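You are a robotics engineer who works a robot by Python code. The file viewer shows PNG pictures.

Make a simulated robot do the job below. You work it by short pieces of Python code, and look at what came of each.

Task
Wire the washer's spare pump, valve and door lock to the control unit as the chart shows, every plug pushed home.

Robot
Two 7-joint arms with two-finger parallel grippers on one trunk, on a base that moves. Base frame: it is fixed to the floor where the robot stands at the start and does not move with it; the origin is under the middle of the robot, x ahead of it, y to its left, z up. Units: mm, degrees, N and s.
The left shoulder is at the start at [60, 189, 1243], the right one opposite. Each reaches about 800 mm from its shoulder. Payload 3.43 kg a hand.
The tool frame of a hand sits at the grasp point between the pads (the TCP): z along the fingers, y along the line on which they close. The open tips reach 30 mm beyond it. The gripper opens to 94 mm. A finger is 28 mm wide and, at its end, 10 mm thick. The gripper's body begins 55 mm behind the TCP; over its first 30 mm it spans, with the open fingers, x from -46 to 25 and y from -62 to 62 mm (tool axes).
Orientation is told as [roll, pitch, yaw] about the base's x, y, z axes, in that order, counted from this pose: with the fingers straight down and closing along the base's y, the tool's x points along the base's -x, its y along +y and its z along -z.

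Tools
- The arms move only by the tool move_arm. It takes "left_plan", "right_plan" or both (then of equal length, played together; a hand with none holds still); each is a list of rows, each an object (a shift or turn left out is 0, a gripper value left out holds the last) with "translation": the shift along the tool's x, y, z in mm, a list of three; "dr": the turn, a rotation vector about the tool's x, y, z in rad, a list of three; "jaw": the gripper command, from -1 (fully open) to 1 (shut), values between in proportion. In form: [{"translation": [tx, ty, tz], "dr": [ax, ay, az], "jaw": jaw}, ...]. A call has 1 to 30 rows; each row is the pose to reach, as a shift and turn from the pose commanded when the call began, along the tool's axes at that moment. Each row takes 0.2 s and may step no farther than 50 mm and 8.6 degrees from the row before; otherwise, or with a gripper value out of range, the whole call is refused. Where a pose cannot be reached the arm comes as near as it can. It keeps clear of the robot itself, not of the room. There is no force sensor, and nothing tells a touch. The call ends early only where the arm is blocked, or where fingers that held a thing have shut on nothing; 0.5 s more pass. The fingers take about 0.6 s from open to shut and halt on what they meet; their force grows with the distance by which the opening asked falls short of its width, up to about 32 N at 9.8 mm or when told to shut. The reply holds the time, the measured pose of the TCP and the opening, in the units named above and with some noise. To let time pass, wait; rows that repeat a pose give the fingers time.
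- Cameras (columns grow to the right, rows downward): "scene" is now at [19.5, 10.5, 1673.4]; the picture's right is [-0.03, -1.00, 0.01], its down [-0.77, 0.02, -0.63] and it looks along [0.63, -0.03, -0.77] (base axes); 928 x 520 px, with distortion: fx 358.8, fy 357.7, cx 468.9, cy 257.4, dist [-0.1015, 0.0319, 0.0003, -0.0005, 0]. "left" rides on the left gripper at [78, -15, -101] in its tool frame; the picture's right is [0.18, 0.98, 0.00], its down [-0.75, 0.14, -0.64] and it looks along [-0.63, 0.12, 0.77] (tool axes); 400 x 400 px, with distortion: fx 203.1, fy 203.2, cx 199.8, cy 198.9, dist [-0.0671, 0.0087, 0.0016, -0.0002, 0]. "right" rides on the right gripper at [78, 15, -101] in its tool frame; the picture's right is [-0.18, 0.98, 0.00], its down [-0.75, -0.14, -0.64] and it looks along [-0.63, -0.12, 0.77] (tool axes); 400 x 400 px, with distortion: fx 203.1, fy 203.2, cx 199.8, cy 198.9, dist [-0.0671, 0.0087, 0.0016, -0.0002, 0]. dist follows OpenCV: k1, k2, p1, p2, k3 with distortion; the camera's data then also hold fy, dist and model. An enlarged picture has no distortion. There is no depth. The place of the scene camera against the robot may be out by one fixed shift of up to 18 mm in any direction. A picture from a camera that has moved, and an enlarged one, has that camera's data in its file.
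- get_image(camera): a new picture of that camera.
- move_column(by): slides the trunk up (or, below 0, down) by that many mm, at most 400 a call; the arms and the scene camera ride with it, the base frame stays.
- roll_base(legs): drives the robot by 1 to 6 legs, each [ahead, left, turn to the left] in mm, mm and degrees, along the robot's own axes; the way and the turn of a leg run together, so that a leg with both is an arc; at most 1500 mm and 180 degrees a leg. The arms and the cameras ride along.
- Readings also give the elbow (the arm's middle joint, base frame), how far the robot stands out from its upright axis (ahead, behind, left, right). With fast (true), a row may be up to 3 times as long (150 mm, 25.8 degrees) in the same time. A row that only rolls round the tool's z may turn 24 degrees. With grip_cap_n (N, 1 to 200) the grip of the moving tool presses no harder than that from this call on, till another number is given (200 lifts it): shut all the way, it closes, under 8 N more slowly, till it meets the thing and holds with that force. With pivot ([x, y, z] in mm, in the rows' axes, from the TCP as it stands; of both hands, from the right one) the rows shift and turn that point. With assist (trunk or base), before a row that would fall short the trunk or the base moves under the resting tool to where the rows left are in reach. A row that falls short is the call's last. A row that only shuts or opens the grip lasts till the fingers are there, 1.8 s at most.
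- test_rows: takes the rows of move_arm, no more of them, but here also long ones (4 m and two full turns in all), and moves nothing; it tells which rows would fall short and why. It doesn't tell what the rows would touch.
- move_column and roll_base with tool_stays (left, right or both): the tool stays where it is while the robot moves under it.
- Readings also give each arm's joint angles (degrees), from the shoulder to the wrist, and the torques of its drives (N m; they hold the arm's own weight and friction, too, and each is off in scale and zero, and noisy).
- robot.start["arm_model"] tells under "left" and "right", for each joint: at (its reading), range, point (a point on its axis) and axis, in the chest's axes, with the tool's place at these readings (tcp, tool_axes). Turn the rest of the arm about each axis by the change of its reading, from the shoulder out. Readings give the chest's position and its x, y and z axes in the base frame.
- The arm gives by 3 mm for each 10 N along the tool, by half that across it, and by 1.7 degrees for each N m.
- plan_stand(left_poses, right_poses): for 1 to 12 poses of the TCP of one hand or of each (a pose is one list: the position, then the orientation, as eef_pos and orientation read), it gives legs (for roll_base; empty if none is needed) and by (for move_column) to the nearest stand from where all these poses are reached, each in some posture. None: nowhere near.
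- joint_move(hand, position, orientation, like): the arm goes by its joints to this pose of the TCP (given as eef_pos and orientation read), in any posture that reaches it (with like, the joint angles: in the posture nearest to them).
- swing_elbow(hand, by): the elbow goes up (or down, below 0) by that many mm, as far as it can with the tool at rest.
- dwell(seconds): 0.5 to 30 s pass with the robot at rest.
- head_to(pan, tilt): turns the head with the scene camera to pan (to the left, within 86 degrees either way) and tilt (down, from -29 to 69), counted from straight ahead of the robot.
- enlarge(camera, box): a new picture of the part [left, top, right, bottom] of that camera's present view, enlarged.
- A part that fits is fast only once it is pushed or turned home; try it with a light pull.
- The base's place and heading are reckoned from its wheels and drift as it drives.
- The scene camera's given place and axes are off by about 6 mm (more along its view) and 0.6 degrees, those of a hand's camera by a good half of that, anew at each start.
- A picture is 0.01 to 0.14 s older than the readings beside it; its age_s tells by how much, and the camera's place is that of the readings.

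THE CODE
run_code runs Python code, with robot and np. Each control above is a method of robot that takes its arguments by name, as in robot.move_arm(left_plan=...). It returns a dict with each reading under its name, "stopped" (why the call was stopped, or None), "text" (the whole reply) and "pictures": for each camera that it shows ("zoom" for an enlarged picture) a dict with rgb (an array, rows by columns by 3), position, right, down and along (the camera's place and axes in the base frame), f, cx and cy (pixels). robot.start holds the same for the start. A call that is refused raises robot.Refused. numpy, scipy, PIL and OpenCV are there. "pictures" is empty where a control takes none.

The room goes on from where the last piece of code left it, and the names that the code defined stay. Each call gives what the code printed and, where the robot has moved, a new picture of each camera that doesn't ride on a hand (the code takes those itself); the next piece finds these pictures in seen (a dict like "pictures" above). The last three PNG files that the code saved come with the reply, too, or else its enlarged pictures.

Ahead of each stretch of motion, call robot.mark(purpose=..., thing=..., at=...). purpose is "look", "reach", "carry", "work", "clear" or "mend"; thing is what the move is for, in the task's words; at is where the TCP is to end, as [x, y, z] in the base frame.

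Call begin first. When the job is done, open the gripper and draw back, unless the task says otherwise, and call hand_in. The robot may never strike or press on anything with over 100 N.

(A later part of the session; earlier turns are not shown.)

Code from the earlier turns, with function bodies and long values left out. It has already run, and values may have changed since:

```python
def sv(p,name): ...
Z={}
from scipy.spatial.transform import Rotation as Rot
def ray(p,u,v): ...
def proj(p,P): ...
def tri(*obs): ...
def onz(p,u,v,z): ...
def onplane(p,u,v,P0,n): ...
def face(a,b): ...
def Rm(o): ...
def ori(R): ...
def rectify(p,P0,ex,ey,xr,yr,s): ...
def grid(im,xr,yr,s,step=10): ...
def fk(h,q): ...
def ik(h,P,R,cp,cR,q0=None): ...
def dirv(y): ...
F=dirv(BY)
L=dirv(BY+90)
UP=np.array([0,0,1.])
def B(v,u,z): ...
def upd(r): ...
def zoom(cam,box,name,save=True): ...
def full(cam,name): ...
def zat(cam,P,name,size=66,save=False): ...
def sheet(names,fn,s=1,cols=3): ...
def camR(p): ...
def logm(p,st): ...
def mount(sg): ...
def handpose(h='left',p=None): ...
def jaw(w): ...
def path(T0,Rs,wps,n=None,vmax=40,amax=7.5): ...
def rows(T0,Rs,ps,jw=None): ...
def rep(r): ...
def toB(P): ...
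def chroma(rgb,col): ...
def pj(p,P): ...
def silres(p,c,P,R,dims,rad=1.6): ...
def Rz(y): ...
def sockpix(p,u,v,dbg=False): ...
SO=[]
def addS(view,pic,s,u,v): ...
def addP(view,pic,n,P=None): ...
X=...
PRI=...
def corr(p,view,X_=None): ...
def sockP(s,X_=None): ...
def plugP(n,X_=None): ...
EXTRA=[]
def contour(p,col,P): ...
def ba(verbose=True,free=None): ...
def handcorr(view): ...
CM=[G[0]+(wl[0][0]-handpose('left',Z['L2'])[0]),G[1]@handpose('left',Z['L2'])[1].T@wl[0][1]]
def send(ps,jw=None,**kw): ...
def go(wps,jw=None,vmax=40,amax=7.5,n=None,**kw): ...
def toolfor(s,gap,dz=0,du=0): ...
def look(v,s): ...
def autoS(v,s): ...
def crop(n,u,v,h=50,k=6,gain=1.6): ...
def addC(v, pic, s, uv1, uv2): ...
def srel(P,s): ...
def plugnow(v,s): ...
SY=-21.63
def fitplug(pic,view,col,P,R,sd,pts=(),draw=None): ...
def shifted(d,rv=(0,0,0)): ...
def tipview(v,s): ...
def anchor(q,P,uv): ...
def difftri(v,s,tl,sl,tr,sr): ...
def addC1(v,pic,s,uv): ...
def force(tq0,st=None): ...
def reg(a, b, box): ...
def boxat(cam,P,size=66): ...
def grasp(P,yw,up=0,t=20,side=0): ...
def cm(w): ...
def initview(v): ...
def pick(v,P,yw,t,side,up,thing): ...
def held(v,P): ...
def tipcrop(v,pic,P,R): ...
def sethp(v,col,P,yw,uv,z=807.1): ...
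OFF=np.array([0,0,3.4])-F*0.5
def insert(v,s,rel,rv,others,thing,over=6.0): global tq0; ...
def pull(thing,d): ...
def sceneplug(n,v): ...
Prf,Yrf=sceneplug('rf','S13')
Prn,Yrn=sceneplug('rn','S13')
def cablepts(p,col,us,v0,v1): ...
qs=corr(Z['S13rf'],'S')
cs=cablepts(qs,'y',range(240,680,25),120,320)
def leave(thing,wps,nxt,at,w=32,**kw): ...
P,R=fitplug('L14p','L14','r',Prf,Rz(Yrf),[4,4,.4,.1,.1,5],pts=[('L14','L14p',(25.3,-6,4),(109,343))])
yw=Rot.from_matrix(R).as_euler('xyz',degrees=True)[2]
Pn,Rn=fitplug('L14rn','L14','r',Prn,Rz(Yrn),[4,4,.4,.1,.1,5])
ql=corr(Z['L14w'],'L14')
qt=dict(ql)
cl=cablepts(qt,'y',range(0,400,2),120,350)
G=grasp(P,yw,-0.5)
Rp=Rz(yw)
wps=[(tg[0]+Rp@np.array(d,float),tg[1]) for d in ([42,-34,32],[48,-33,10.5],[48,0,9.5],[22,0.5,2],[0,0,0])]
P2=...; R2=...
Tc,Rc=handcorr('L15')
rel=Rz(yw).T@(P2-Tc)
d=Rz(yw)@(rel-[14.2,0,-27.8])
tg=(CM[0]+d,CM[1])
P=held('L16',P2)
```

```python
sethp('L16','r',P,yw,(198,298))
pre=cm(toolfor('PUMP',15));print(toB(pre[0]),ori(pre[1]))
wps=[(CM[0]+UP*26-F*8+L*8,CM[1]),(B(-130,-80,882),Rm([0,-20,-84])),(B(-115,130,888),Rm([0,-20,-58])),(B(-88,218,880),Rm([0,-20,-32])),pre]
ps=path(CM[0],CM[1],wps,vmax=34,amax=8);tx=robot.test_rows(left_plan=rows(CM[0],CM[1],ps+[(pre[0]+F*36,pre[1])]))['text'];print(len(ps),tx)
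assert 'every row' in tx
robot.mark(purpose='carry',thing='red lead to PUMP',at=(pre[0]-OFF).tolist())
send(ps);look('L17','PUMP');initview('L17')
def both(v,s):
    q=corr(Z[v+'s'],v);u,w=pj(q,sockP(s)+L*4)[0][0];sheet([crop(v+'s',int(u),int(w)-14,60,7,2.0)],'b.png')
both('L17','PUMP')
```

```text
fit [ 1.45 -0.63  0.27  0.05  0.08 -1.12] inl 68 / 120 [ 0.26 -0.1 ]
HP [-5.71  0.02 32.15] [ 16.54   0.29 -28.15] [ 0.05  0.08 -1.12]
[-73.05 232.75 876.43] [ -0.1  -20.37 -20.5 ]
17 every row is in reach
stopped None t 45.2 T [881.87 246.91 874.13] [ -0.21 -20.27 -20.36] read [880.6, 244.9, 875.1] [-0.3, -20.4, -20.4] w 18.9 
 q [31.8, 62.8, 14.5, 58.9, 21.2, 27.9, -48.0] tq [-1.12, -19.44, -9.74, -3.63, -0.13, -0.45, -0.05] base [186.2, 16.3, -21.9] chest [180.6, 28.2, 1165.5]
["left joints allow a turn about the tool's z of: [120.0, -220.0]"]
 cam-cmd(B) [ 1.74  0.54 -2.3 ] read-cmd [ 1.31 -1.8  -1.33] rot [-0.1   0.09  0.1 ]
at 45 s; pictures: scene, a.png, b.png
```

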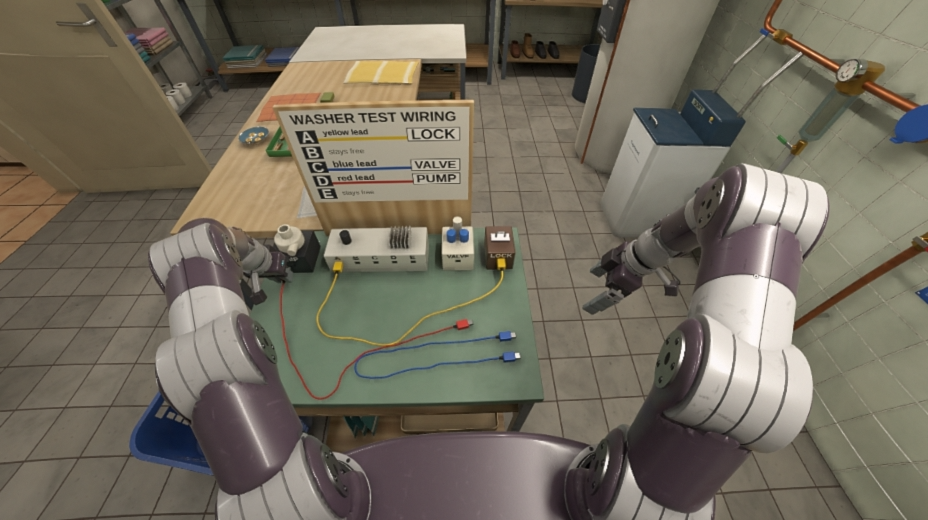

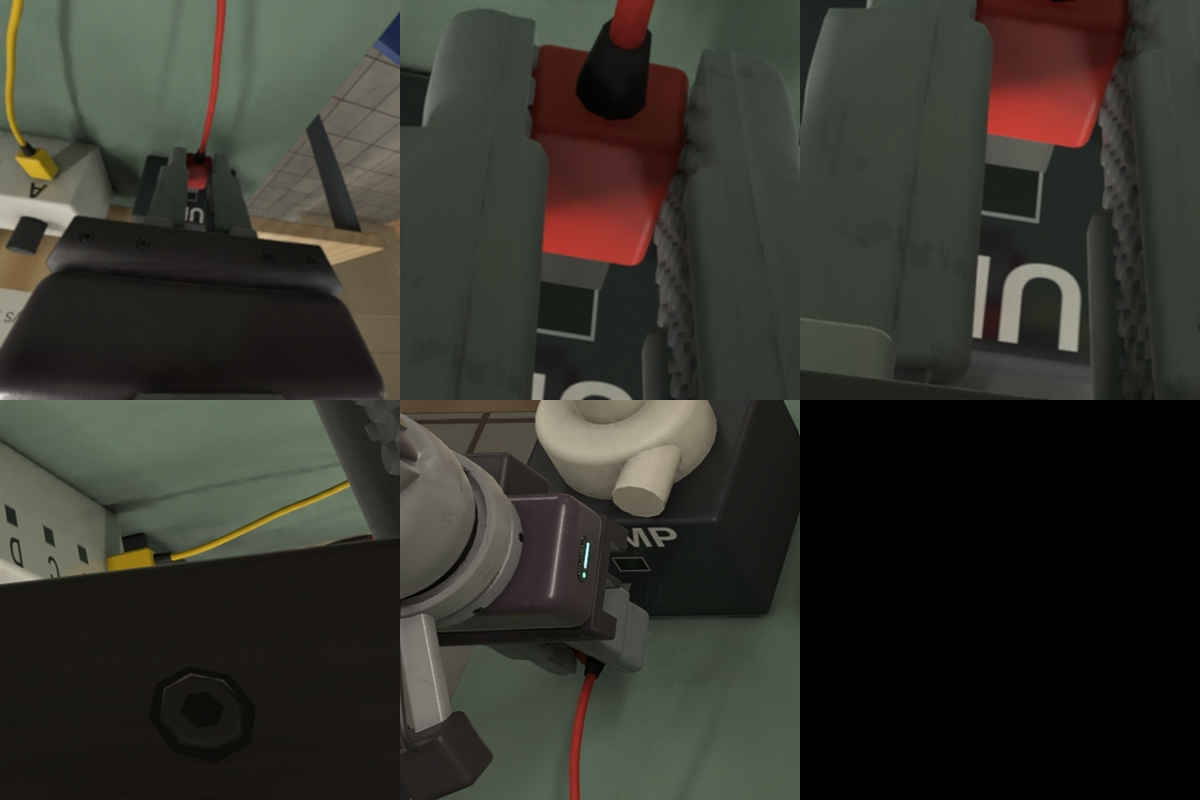

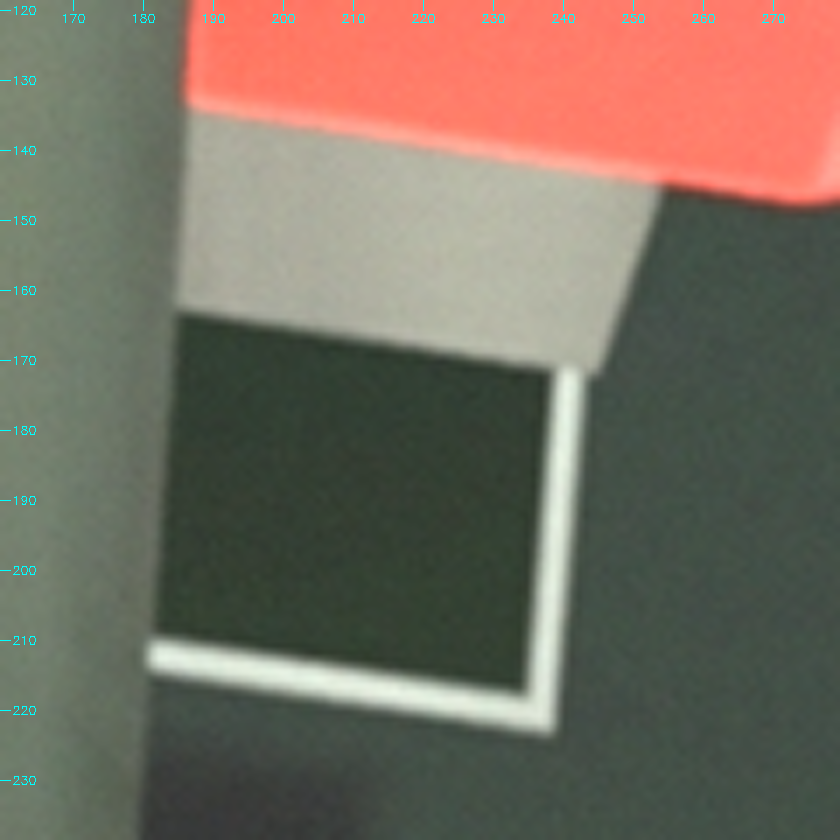

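```python
addC1('L17','L17s','PUMP',(234.7,217.5));autoS('S17','PUMP');autoS('S17','B');autoS('S17','E')
def addSeated(v,s,col):
    pic=v+'seat'+s;Pq=sockP(s)-dirv(SY)*14;zat('left',Pq,pic);c=contour(Z[pic],col,Pq)[::2]
    EXTRA.append((pic,['cL','v'+v,'cu' if len(s)==1 else 's'+s,'tl'],lambda Y:(silres(corr(Z[pic],v,Y),c,sockP(s,Y)-dirv(SY)*14,Rz(SY),X['dims'])-X['bias']['yrb'.find(col)])/2.5))
    return pic
pic=addSeated('L17','A','y');zat('left',sockP('B'),'L17B')
ba(['cL','pz','vL17','cu','sPUMP']);Pp,Rp=plugnow('L17','PUMP');print(PRI['vL17'][0])
print(pj(corr(Z['L17s'],'L17'),Pp+Rp@[25.3,6,4])[0])
fitplug(pic,'L17','y',sockP('A')-dirv(SY)*14,Rz(SY),[1,.05,.05,.01,.01,.01],draw='a.png')
fitplug('L17p','L17','r',Pp,Rp,[.5,.5,.3,.5,.5,1],pts=[('L17','L17s',(25.3,6,4),(245,172.5))],draw='b.png')
uv=pj(corr(Z['L17c'],'S17'),Pp+Rp@[-24,0,0])[0][0];print(uv)
sheet([crop('L17c',int(uv[0]),int(uv[1]),25,8),'L17B'],'c.png')
```

```text
pred 485.2 248.5 S17 S17PUMP PUMP [485.19 248.87] 309
 pred 482.1 250.0 S17 S17B B [482.17 250.07] 324
 pred 477.7 251.4 S17 S17E E [477.44 251.73] 332
{}
cL [ 1.56  1.79 -4.4  -0.02  0.11  0.1 ] +- [0.23 0.44 0.48 0.07 0.06 0.05]
pz [806.85] +- [0.56]
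cu [-12.89  -1.2  844.68   0.37  49.97] +- [0.38 0.31 0.54 0.08 0.07]
sPUMP [-14.53 233.12 844.94] +- [0.6  0.47 0.58]
vL17 [-1.51 -0.18 -0.21 -0.02 -0.02  0.08] +- [0.42 0.38 0.44 0.07 0.07 0.06]
L17 tip rel [-13.23  -0.72   1.06] rpy [-0.04  0.09  0.05] true-cmd [ 1.8  -1.04 -2.21]
[-1.11 -0.13 -0.44  0.    0.    0.  ]
[[245.18 173.  ]]
 fit [ 0.04  0.03  0.02 -0.    0.    0.  ] inl 104 / 137 []
 fit [ 0.12  0.07  0.04  0.11  0.41 -0.18] inl 78 / 145 [-0.12  0.59]
[454.47 333.42]
at 45 s; pictures: a.png, b.png, c.png
```

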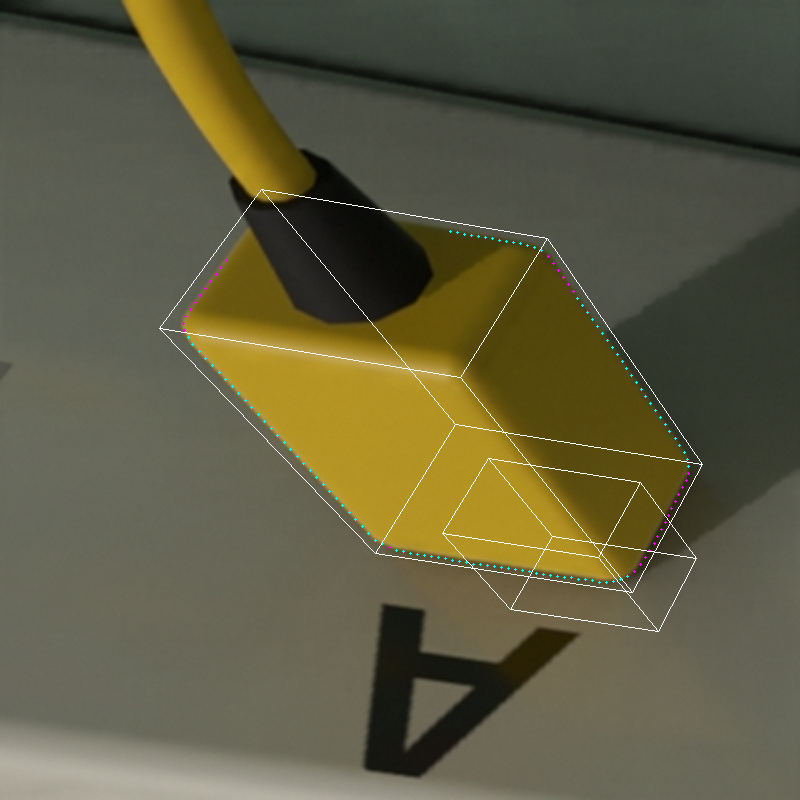

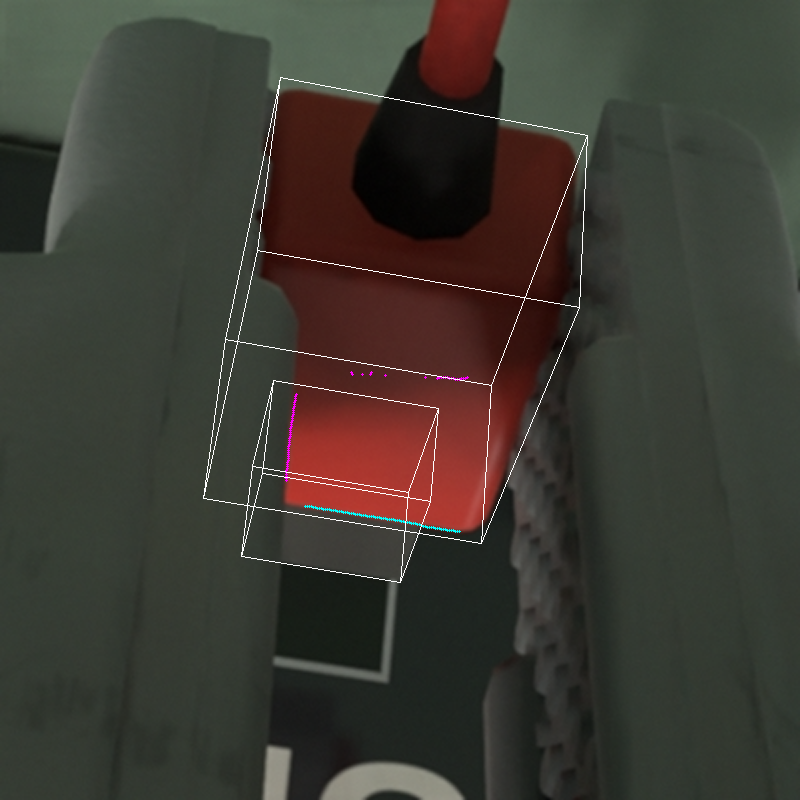

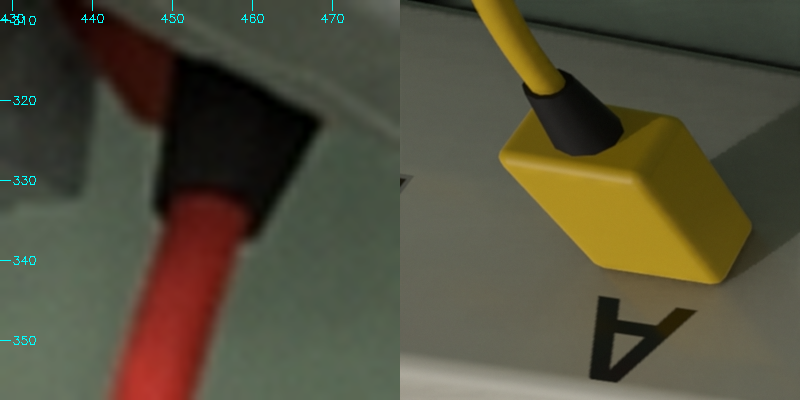

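```python
ok=insert('L18','PUMP',(-13.5,-0.7,0.9),[0,0,-0.3],[],'red lead plug into PUMP')
zat('left',sockP('A')-F*14,'t');sheet(['t'],'b.png')
```

```text
stopped None t 46.5 T [897.31 240.52 872.52] [  0.28 -20.31 -21.  ] read [895.6, 239.9, 873.7] [0.2, -20.2, -21.0] w 18.9 
 q [30.8, 66.9, 11.7, 54.3, 18.4, 30.7, -44.6] tq [-1.95, -20.93, -10.8, -4.35, 0.03, -0.69, -0.05] base [186.2, 16.3, -21.9] chest [180.6, 28.3, 1165.5]
["left joints allow a turn about the tool's z of: [130.0, -220.0]"]
 cam-cmd(B) [ 0.95 -0.64 -3.  ] read-cmd [-0.4  -1.86 -1.83] rot [ 0.36  0.06 -0.07]
F mouth [ 1.39 -0.55  1.54]
stopped None t 47.8 T [907.11 236.08 873.39] [  0.03 -19.79 -20.97] read [905.8, 235.8, 874.0] [0.0, -19.7, -21.0] w 18.9 
 q [30.1, 71.1, 8.7, 49.6, 15.8, 34.5, -41.2] tq [-4.6, -22.54, -13.52, -8.01, 0.81, -2.11, -0.02] base [186.1, 16.4, -21.9] chest [178.1, 30.4, 1165.3]
["left joints allow a turn about the tool's z of: [130.0, -210.0]"]
 cam-cmd(B) [-3.29 -1.19 -2.14] read-cmd [-4.4  -1.94 -1.53] rot [ 0.11  0.57 -0.12]
F home [10.61 -0.77  1.72]
{}
vL18 [-0.26 -0.32 -0.53  0.    0.    0.  ] +- [0.6  0.6  0.6  0.08 0.08 0.08]
L18 tip rel [13.38 -0.57 -0.13] rpy [ 0.11  0.57 -0.42] true-cmd [-3.86 -1.54 -2.13]
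at 48 s; pictures: scene, a.png, b.png
```

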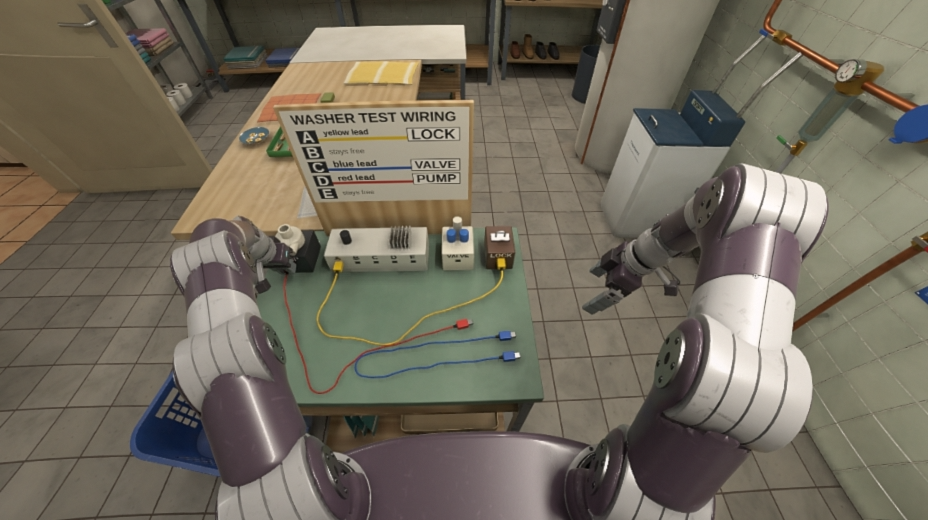

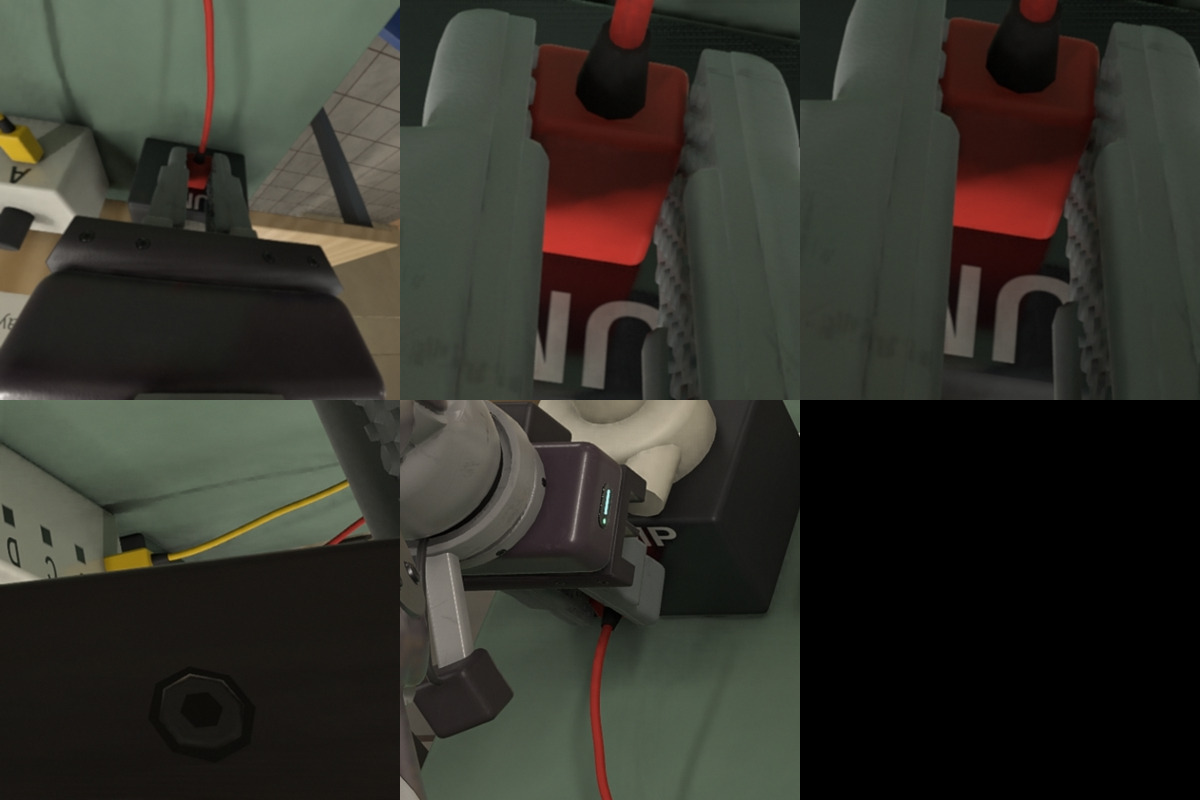

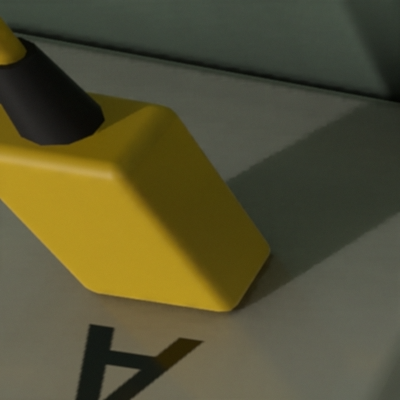

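```python
pull('the red plug in PUMP',8.0)
Prn,Yrn=sceneplug('rn','S19');zoom('scene',[290,270,540,410],'s8')
```

```text
stopped None t 48.5 T [907.06 236.55 872.11] [  0.17 -20.42 -21.02] read [905.5, 235.9, 873.6] [0.2, -20.5, -21.1] w 18.9 
 q [30.4, 69.2, 10.1, 51.6, 17.3, 32.3, -43.0] tq [0.29, -21.17, -10.27, -3.47, -0.33, 0.06, 0.01] base [186.4, 16.2, -21.9] chest [181.9, 29.9, 1166.5]
["left joints allow a turn about the tool's z of: [130.0, -210.0]"]
 cam-cmd(B) [ 4.48 -0.72 -3.41] read-cmd [ 3.28 -1.91 -1.93] rot [ 0.26 -0.05 -0.13]
F pull [-5.03 -0.18  4.94]
face shift (array([0., 1.]), 1.0) plug shift (array([0., 0.]), 0.99)
 fit [-2.69 -0.3  -0.    0.   -0.    5.03] inl 160 / 172 []
 fit [-0.  0. -0. -0. -0.  0.] inl 160 / 172 []
rn [-183.1  -229.94  806.83] -97.56435230637112
at 49 s; pictures: scene, b.png, s8.png
```

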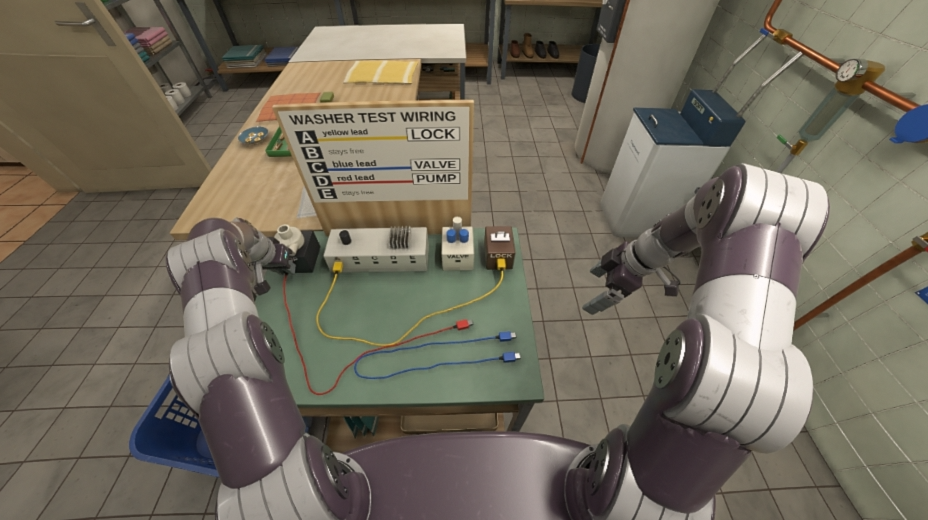

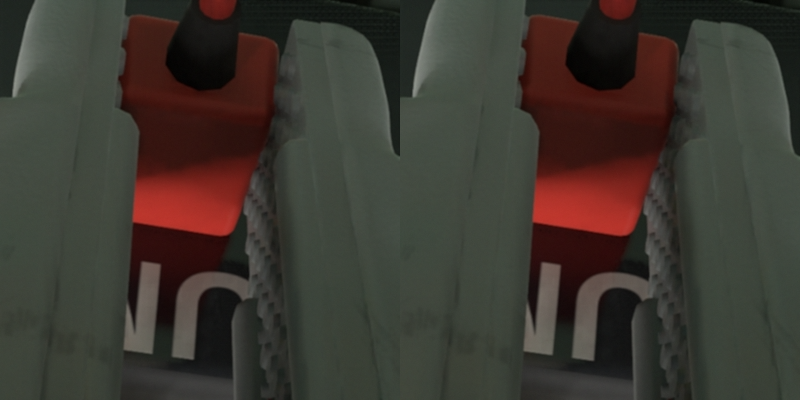

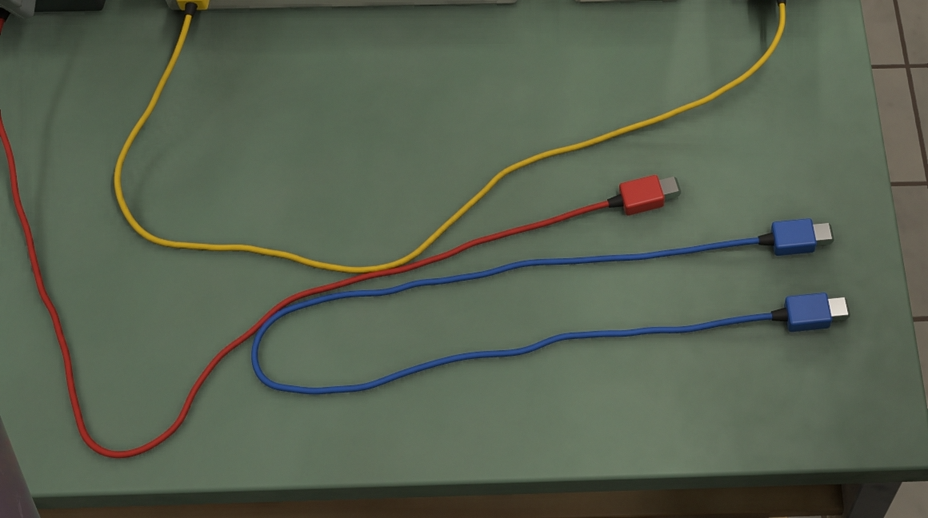

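```python
g=cm(grasp(Prn,Yrn,36,20,0))
leave('red plug in PUMP',[(B(-110,130,908),Rm([0,-20,-38])),(B(-175,-150,890),Rm([0,-20,-87])),g],'red lead, other plug',grasp(Prn,Yrn)[0])
def above(v,P,yw,col):
    full('left',v);initview(v);zat('left',P,v+'p')
    P,R=fitplug(v+'p',v,col,P,Rz(yw),[4,4,.5,.1,.1,5]);P,R=fitplug(v+'p',v,col,P,R,[4,4,.3,.1,.1,5],draw='a.png');sheet([v],'b.png',1.5)
    yw=Rot.from_matrix(R).as_euler('xyz',degrees=True)[2];Tc,Rc=handcorr(v);print(toB(P),yw,R.T@(P-Tc),Rz(SY).T@(Tc-CM[0]));return P,yw
P,yw=above('L20',Prn,Yrn,'r')
```

```text
15 every row is in reach
stopped None t 49.4 T [905.59 239.63 872.5 ] [  0.26 -20.56 -20.97] read [904.5, 239.7, 873.4] [0.1, -20.5, -21.0] w 31.9 
 q [30.5, 68.8, 10.4, 52.1, 17.9, 32.0, -43.7] tq [-1.18, -20.88, -9.89, -3.64, -0.03, -0.51, -0.07] base [186.1, 16.3, -21.9] chest [180.5, 28.9, 1166.0]
["left joints allow a turn about the tool's z of: [130.0, -210.0]"]
 cam-cmd(B) [ 1.96  1.59 -3.02] read-cmd [ 0.93  1.24 -2.13] rot [ 0.34 -0.19 -0.05]
stopped None t 53.0 T [ 607.26 -128.83  870.79] [ -0.06 -20.02 -97.7 ] read [606.9, -127.4, 870.8] [0.0, -19.9, -97.6] w 31.9 
 q [-15.8, 35.1, 43.2, 78.4, 52.2, 21.6, -108.8] tq [-1.05, -15.84, -8.01, -2.27, 0.04, -0.1, -0.14] base [186.2, 16.3, -21.9] chest [180.0, 28.4, 1166.6]
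["left joints allow a turn about the tool's z of: [90.0, -300.0]"]
 cam-cmd(B) [ 1.92 -1.61 -3.05] read-cmd [ 1.05 -0.42 -3.05] rot [-0.03  0.05 -0.16]
 fit [ 0.03 -0.26 -0.16  0.    0.01 -0.34] inl 144 / 145 []
 fit [ 0.04  0.   -0.03  0.    0.01 -0.01] inl 144 / 145 []
[-183.32 -230.07  806.65] -97.91437010193626 [ 12.89  -0.88 -63.85] [ 1.48 -1.03 -3.35]
at 53 s; pictures: scene, a.png, b.png
```

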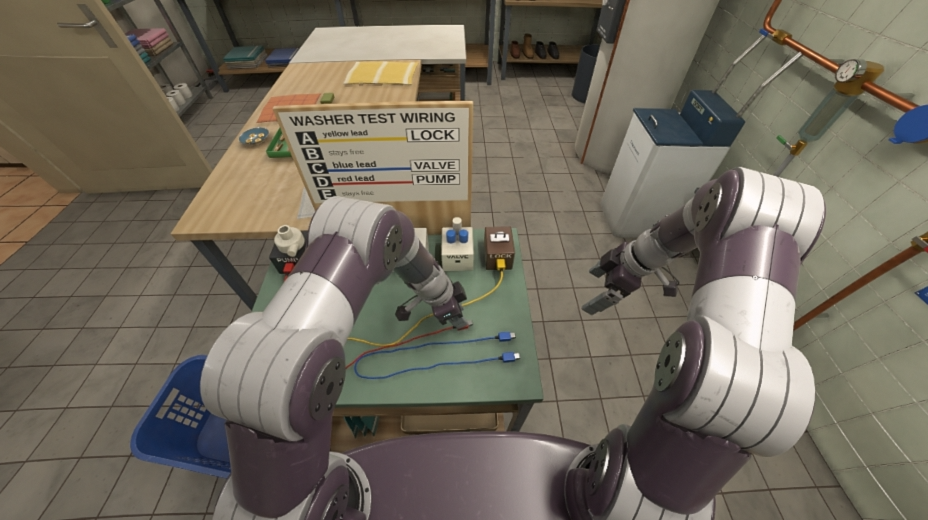

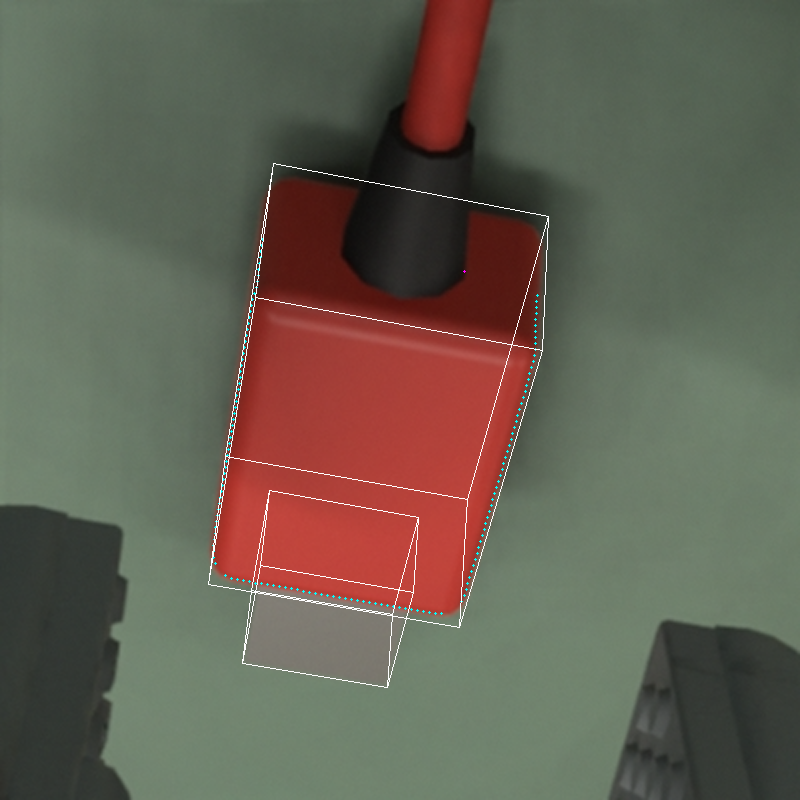

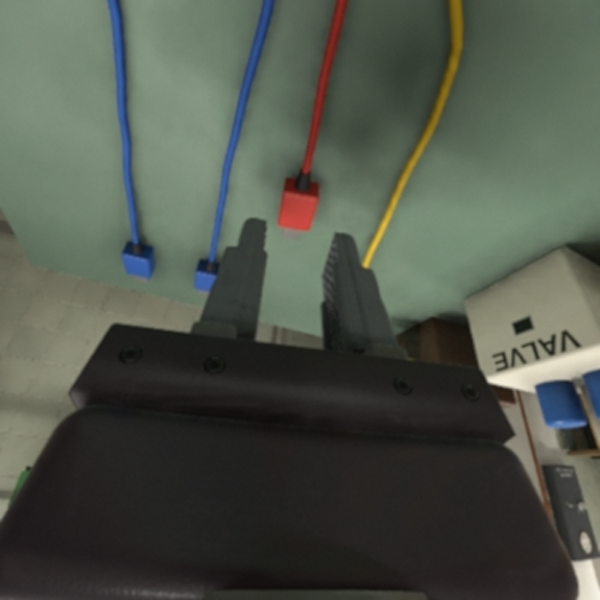

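```python
pick('L20',P,yw,20,0,-0.9,'red lead, other plug');P=held('L21',P);sheet([tipcrop('L21','L21p',P,Rz(yw))],'b.png')
```

```text
stopped None t 55.1 T [ 604.95 -126.04  835.23] [ -0.02 -20.19 -97.63] read [605.8, -125.2, 836.0] [0.0, -20.2, -97.7] w 18.9 
 q [-15.6, 38.6, 48.6, 72.0, 58.1, 20.2, -115.1] tq [-1.08, -15.24, -8.18, -1.73, -0.08, -0.04, 0.0] base [186.2, 16.3, -21.9] chest [179.9, 28.5, 1166.6]
["left joints allow a turn about the tool's z of: [80.0, -310.0]"]
 cam-cmd(B) [-0.13 -0.8  -1.48] read-cmd [ 0.34  0.3  -0.71] rot [-0.22  0.02  0.12]
at 55 s; pictures: scene, a.png, b.png
```

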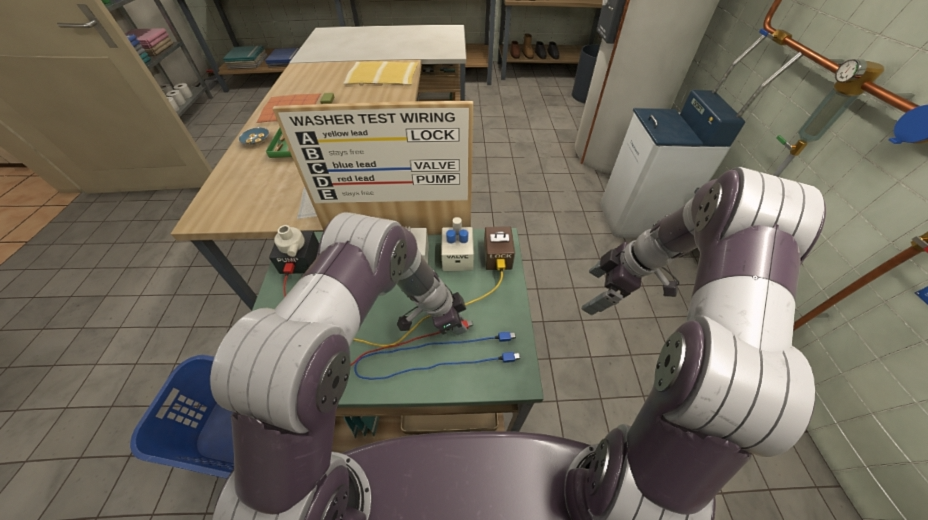

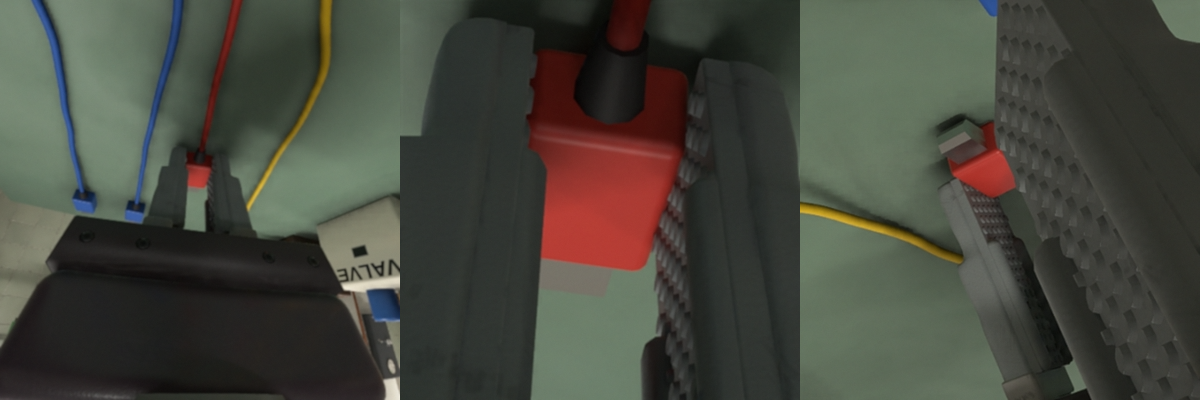

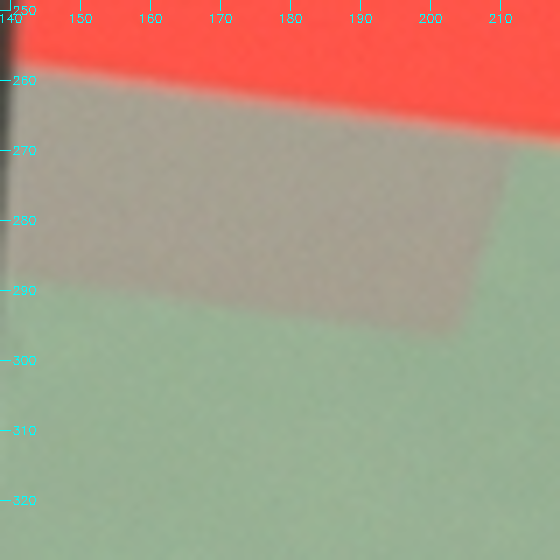

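```python
autoS('L21','VALVE');ba(['vL21'],lambda k:k=='vL21')
sethp('L21','r',P,yw,(204,297.3),z=806.9)
OFF=np.array([0,0,2.8])-F*1.0+L*1.0
pre=cm(toolfor('D',15));print(toB(pre[0]),ori(pre[1]))
wps=[(CM[0]+UP*30+L*6,CM[1]),(B(-118,-150,886),Rm([0,-20,-66])),(B(-84,-66,879),Rm([0,-20,-31])),pre]
ps=path(CM[0],CM[1],wps,vmax=32,amax=8);tx=robot.test_rows(left_plan=rows(CM[0],CM[1],ps+[(pre[0]+F*36,pre[1])]))['text'];print(len(ps),tx)
assert 'every row' in tx
robot.mark(purpose='carry',thing='red lead to socket D',at=(pre[0]-OFF).tolist())
send(ps);look('L22','D');initview('L22')
def both(v,s):
    q=corr(Z[v+'s'],v);u,w=pj(q,sockP(s)+L*4)[0][0];q=corr(Z[v+'r'],'R');u2,w2=pj(q,sockP(s)-F*10)[0][0]
    sheet([crop(v+'s',int(u),int(w)-14,60,6,2.0),crop(v+'r',int(u2),int(w2),40,9,1.6)],'b.png')
both('L22','D')
```

```text
pred 156.4 176.1 L21 L21VALVE VALVE [162.19 181.5 ] 3890
{}
vL21 [ 0.05 -0.7   0.07  0.04 -0.05 -0.02] +- [0.44 0.33 0.5  0.07 0.07 0.08]
 fit [-0.04 -0.07 -0.13 -0.13  0.13  0.08] inl 72 / 107 [0.22 0.01]
HP [-4.46  0.12 31.18] [ 14.99   0.11 -27.7 ] [-0.13  0.13  0.08]
[-70.56 -50.65 875.19] [  0.06 -20.29 -21.76]
12 every row is in reach
stopped None t 58.0 T [779.1  -17.55 872.56] [ -0.26 -20.5  -21.9 ] read [777.7, -17.4, 872.1] [-0.3, -20.4, -21.8] w 18.8 
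 q [-1.0, 64.5, -7.5, 98.0, -5.0, 5.1, 5.7] tq [-1.54, -17.93, -8.04, -2.42, -0.15, -0.55, -0.2] base [186.2, 16.3, -21.9] chest [180.5, 28.7, 1166.6]
["left joints allow a turn about the tool's z of: [180.0, -170.0]"]
 cam-cmd(B) [ 3.04  0.23 -2.63] read-cmd [ 1.68 -0.16 -3.09] rot [-0.3  -0.21 -0.25]
at 58 s; pictures: scene, a.png, b.png
```

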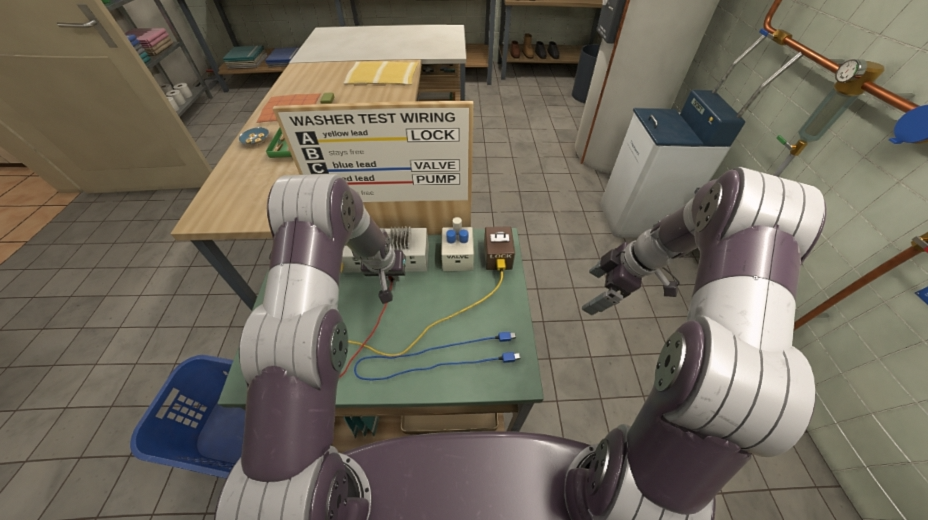

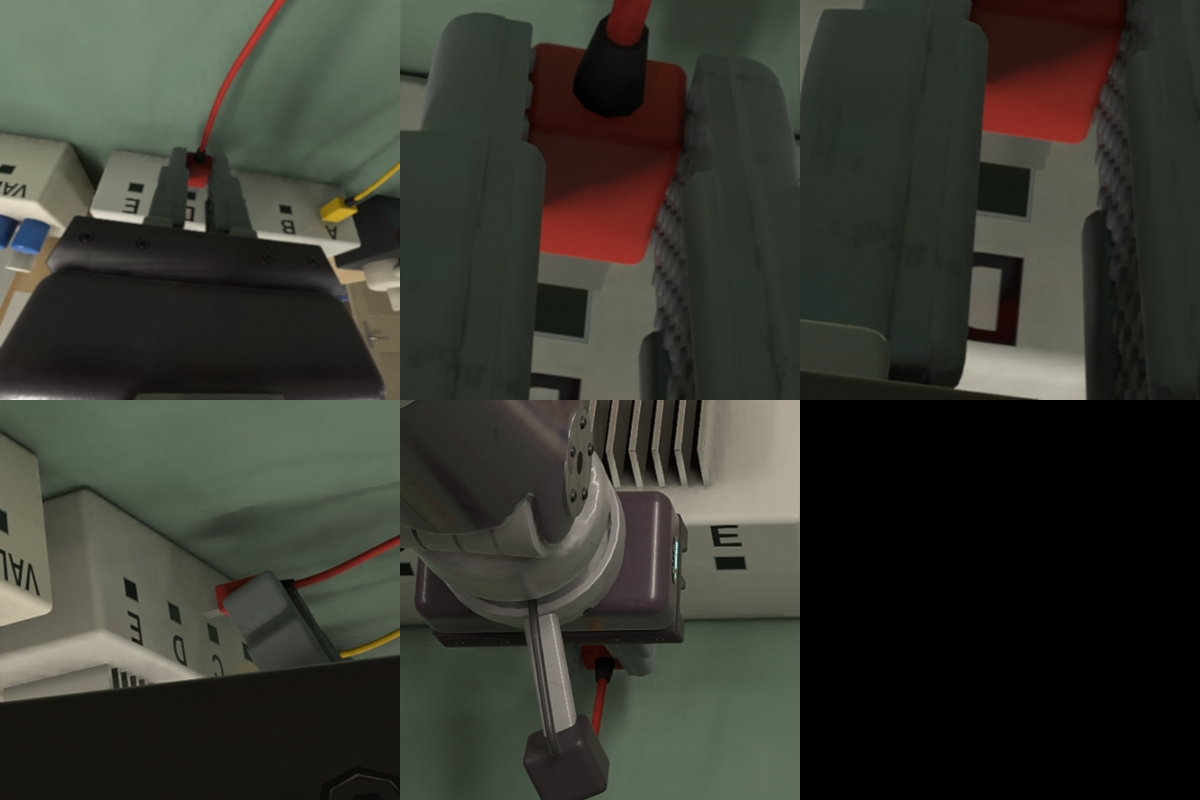

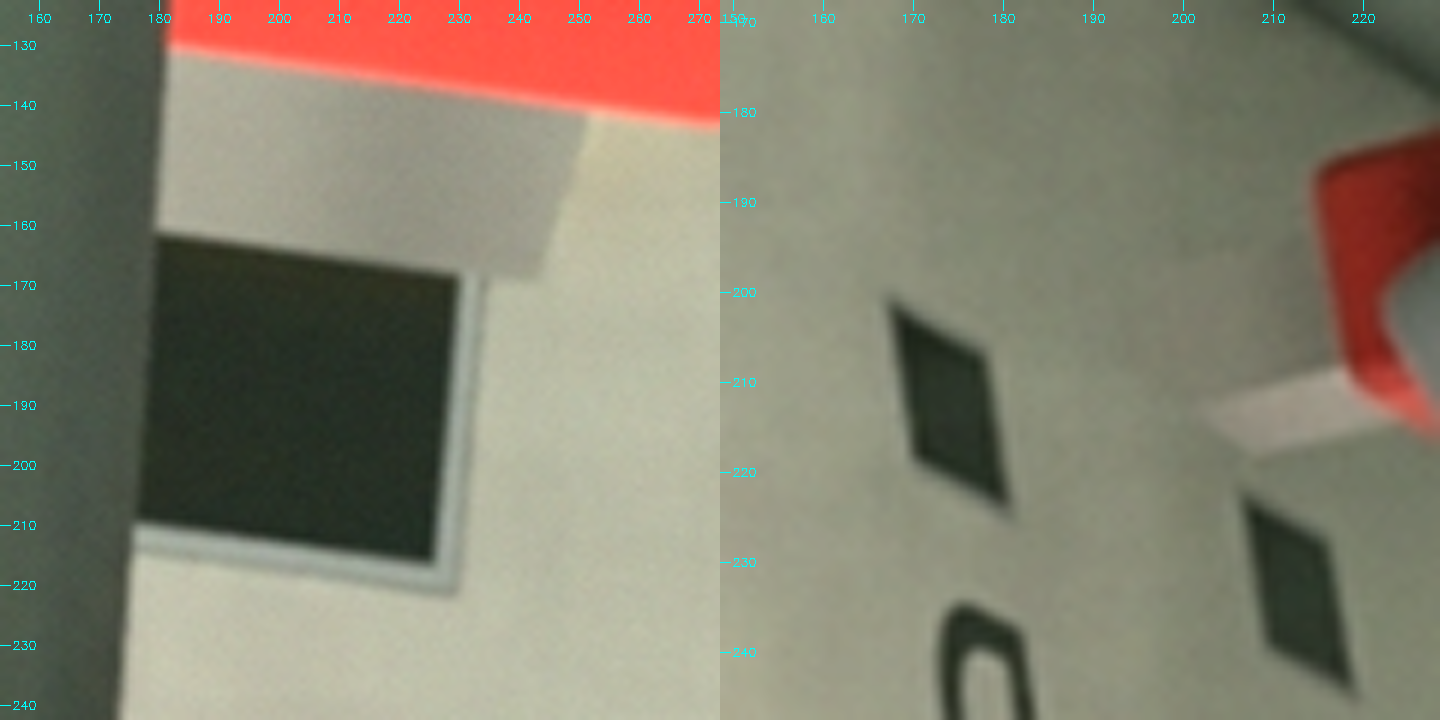

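```python
addC1('L22','L22s','D',(225.8,217));autoS('L22','E');autoS('L22','B');addS('R22','L22r','D',174,212);addS('R22','L22r','E',131,189)
ba(['vL22','vR22'],lambda k:k in('vL22','vR22'));Pp,Rp=plugnow('L22','D')
cs=Pp+np.array([[25.3,6,4],[25.3,-6,4]])@Rp.T;print(pj(corr(Z['L22s'],'L22'),cs)[0],pj(corr(Z['L22r'],'R22'),cs)[0])
W=tri((corr(Z['L22s'],'L22'),243,169.7),(corr(Z['L22r'],'R22'),208,218.3));print('tip',srel(W[0],'D')-[-1.7,6,4],W[1])
```

```text
pred 199.7 196.1 L22 L22E E [197.06 188.27] 4054
 pred 172.7 190.1 L22 L22B B [170.77 184.49] 3002
R22 L22r D [174.04 212.73] 157
R22 L22r E [130.47 189.38] 165
{}
vL22 [ 0.16  0.1  -0.18 -0.05  0.04 -0.06] +- [0.26 0.25 0.16 0.07 0.07 0.04]
vR22 [-0.49  0.13  0.03 -0.01 -0.05  0.01] +- [0.59 0.59 0.79 0.06 0.06 0.08]
L22 tip rel [-12.91   1.18   0.63] rpy [-0.33 -0.26 -0.18] true-cmd [ 2.95  0.47 -2.37]
[[245.47 171.25]
 [164.48 159.62]] [[207.24 218.01]
 [197.77 212.83]]
tip [-13.52   0.76   0.88] [0.1, 0.1]
at 58 s; pictures: 439_zoom.png, 441_zoom.png
```

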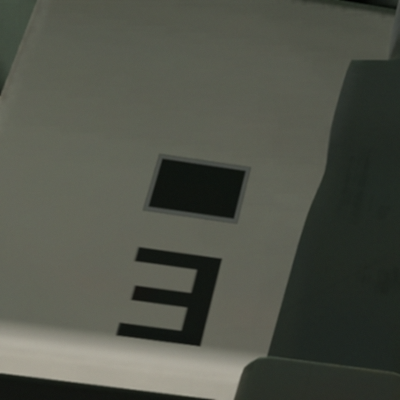

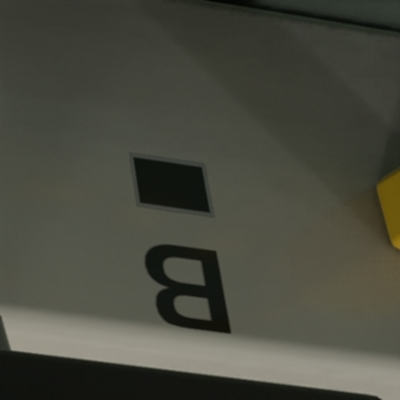

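```python
ok=insert('L23','D',(-14.3,0.5,0.3),[0.1,0.1,0.3],['E','B'],'red lead plug into socket D',over=6.5)
```

```text
stopped None t 59.3 T [794.7  -24.11 873.18] [  0.24 -19.81 -21.52] read [793.7, -25.2, 872.1] [0.2, -19.8, -21.5] w 18.8 
 q [-1.3, 66.9, -8.6, 93.0, -7.0, 9.4, 8.3] tq [-1.19, -19.19, -9.47, -3.93, -0.21, -0.95, -0.04] base [186.2, 16.3, -21.9] chest [180.4, 28.7, 1166.6]
["left joints allow a turn about the tool's z of: [180.0, -170.0]"]
 cam-cmd(B) [ 1.61  0.64 -1.79] read-cmd [ 1.08 -0.75 -2.86] rot [ 0.06  0.38 -0.  ]
F mouth [1.53 0.82 2.13]
stopped None t 60.6 T [803.81 -27.55 873.24] [  0.14 -19.49 -21.7 ] read [801.8, -28.1, 872.1] [0.0, -19.5, -21.6] w 18.8 
 q [-1.2, 68.8, -9.4, 89.3, -4.3, 12.3, 5.4] tq [-0.5, -22.52, -12.16, -6.8, -0.3, -2.62, 0.04] base [186.1, 16.4, -21.9] chest [178.3, 27.9, 1168.3]
["left joints allow a turn about the tool's z of: [180.0, -170.0]"]
 cam-cmd(B) [-4.17  0.76 -1.72] read-cmd [-5.82 -0.5  -2.86] rot [-0.03  0.7  -0.21]
F home [8.56 1.84 2.64]
 pred 203.4 203.2 L23 L23E E [202.42 195.04] 4970
 pred 169.8 195.5 L23 L23B B [173.15 191.73] 3486
{}
vL23 [-0.5  -0.48  0.51 -0.03 -0.   -0.13] +- [0.26 0.23 0.14 0.07 0.07 0.04]
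L23 tip rel [13.64  0.61 -0.29] rpy [-0.04  0.76  0.16] true-cmd [-3.84  0.28 -2.31]
at 61 s; pictures: scene, a.png
```

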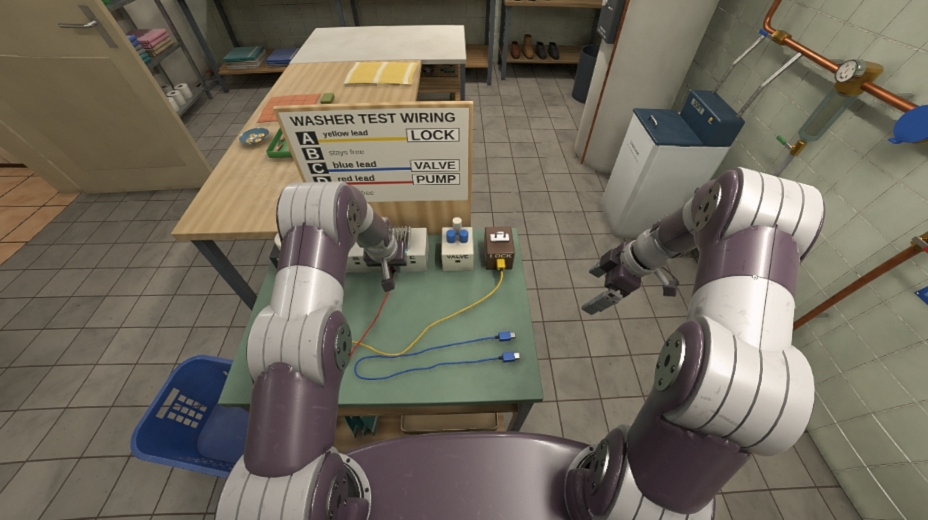

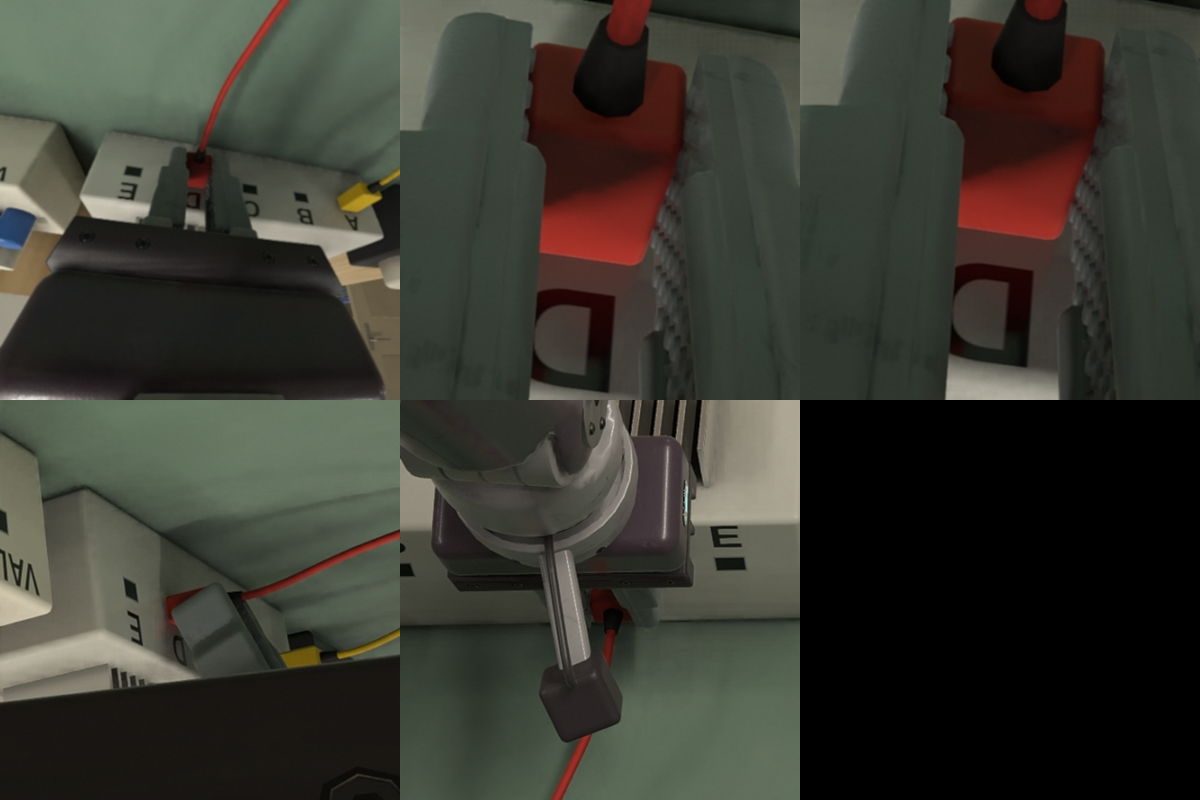

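```python
pull('the red plug in D',8.5)
Pbf,Ybf=sceneplug('bf','S24');Pbn,Ybn=sceneplug('bn','S24');zoom('scene',[290,270,540,410],'s8')
```

```text
stopped None t 61.3 T [803.63 -28.7  871.01] [ -0.01 -20.44 -21.58] read [801.5, -27.9, 871.6] [0.0, -20.5, -21.6] w 18.8 
 q [-1.2, 67.8, -8.8, 91.0, -5.4, 10.0, 6.4] tq [-0.79, -19.19, -7.43, -0.9, -0.21, 0.3, 0.01] base [186.4, 16.3, -21.9] chest [181.0, 28.6, 1168.0]
["left joints allow a turn about the tool's z of: [180.0, -170.0]"]
 cam-cmd(B) [ 4.6  -0.32 -3.96] read-cmd [ 2.33 -0.37 -3.36] rot [-0.17 -0.25 -0.14]
F pull [-5.69  1.48  4.58]
face shift (array([-0.5 ,  1.75]), 1.0) plug shift (array([0., 0.]), 0.99)
 fit [-0.13  0.15 -0.    0.   -0.    0.26] inl 163 / 173 []
 fit [-0.  0. -0.  0. -0.  0.] inl 163 / 173 []
bf [-217.18 -332.45  806.83] -107.1699032846341
 fit [-0.27  0.36 -0.    0.   -0.   -0.19] inl 157 / 166 []
 fit [-0.  0. -0.  0. -0. -0.] inl 157 / 166 []
bn [-270.7  -336.67  806.81] -107.30377890078648
at 61 s; pictures: scene, b.png, s8.png
```

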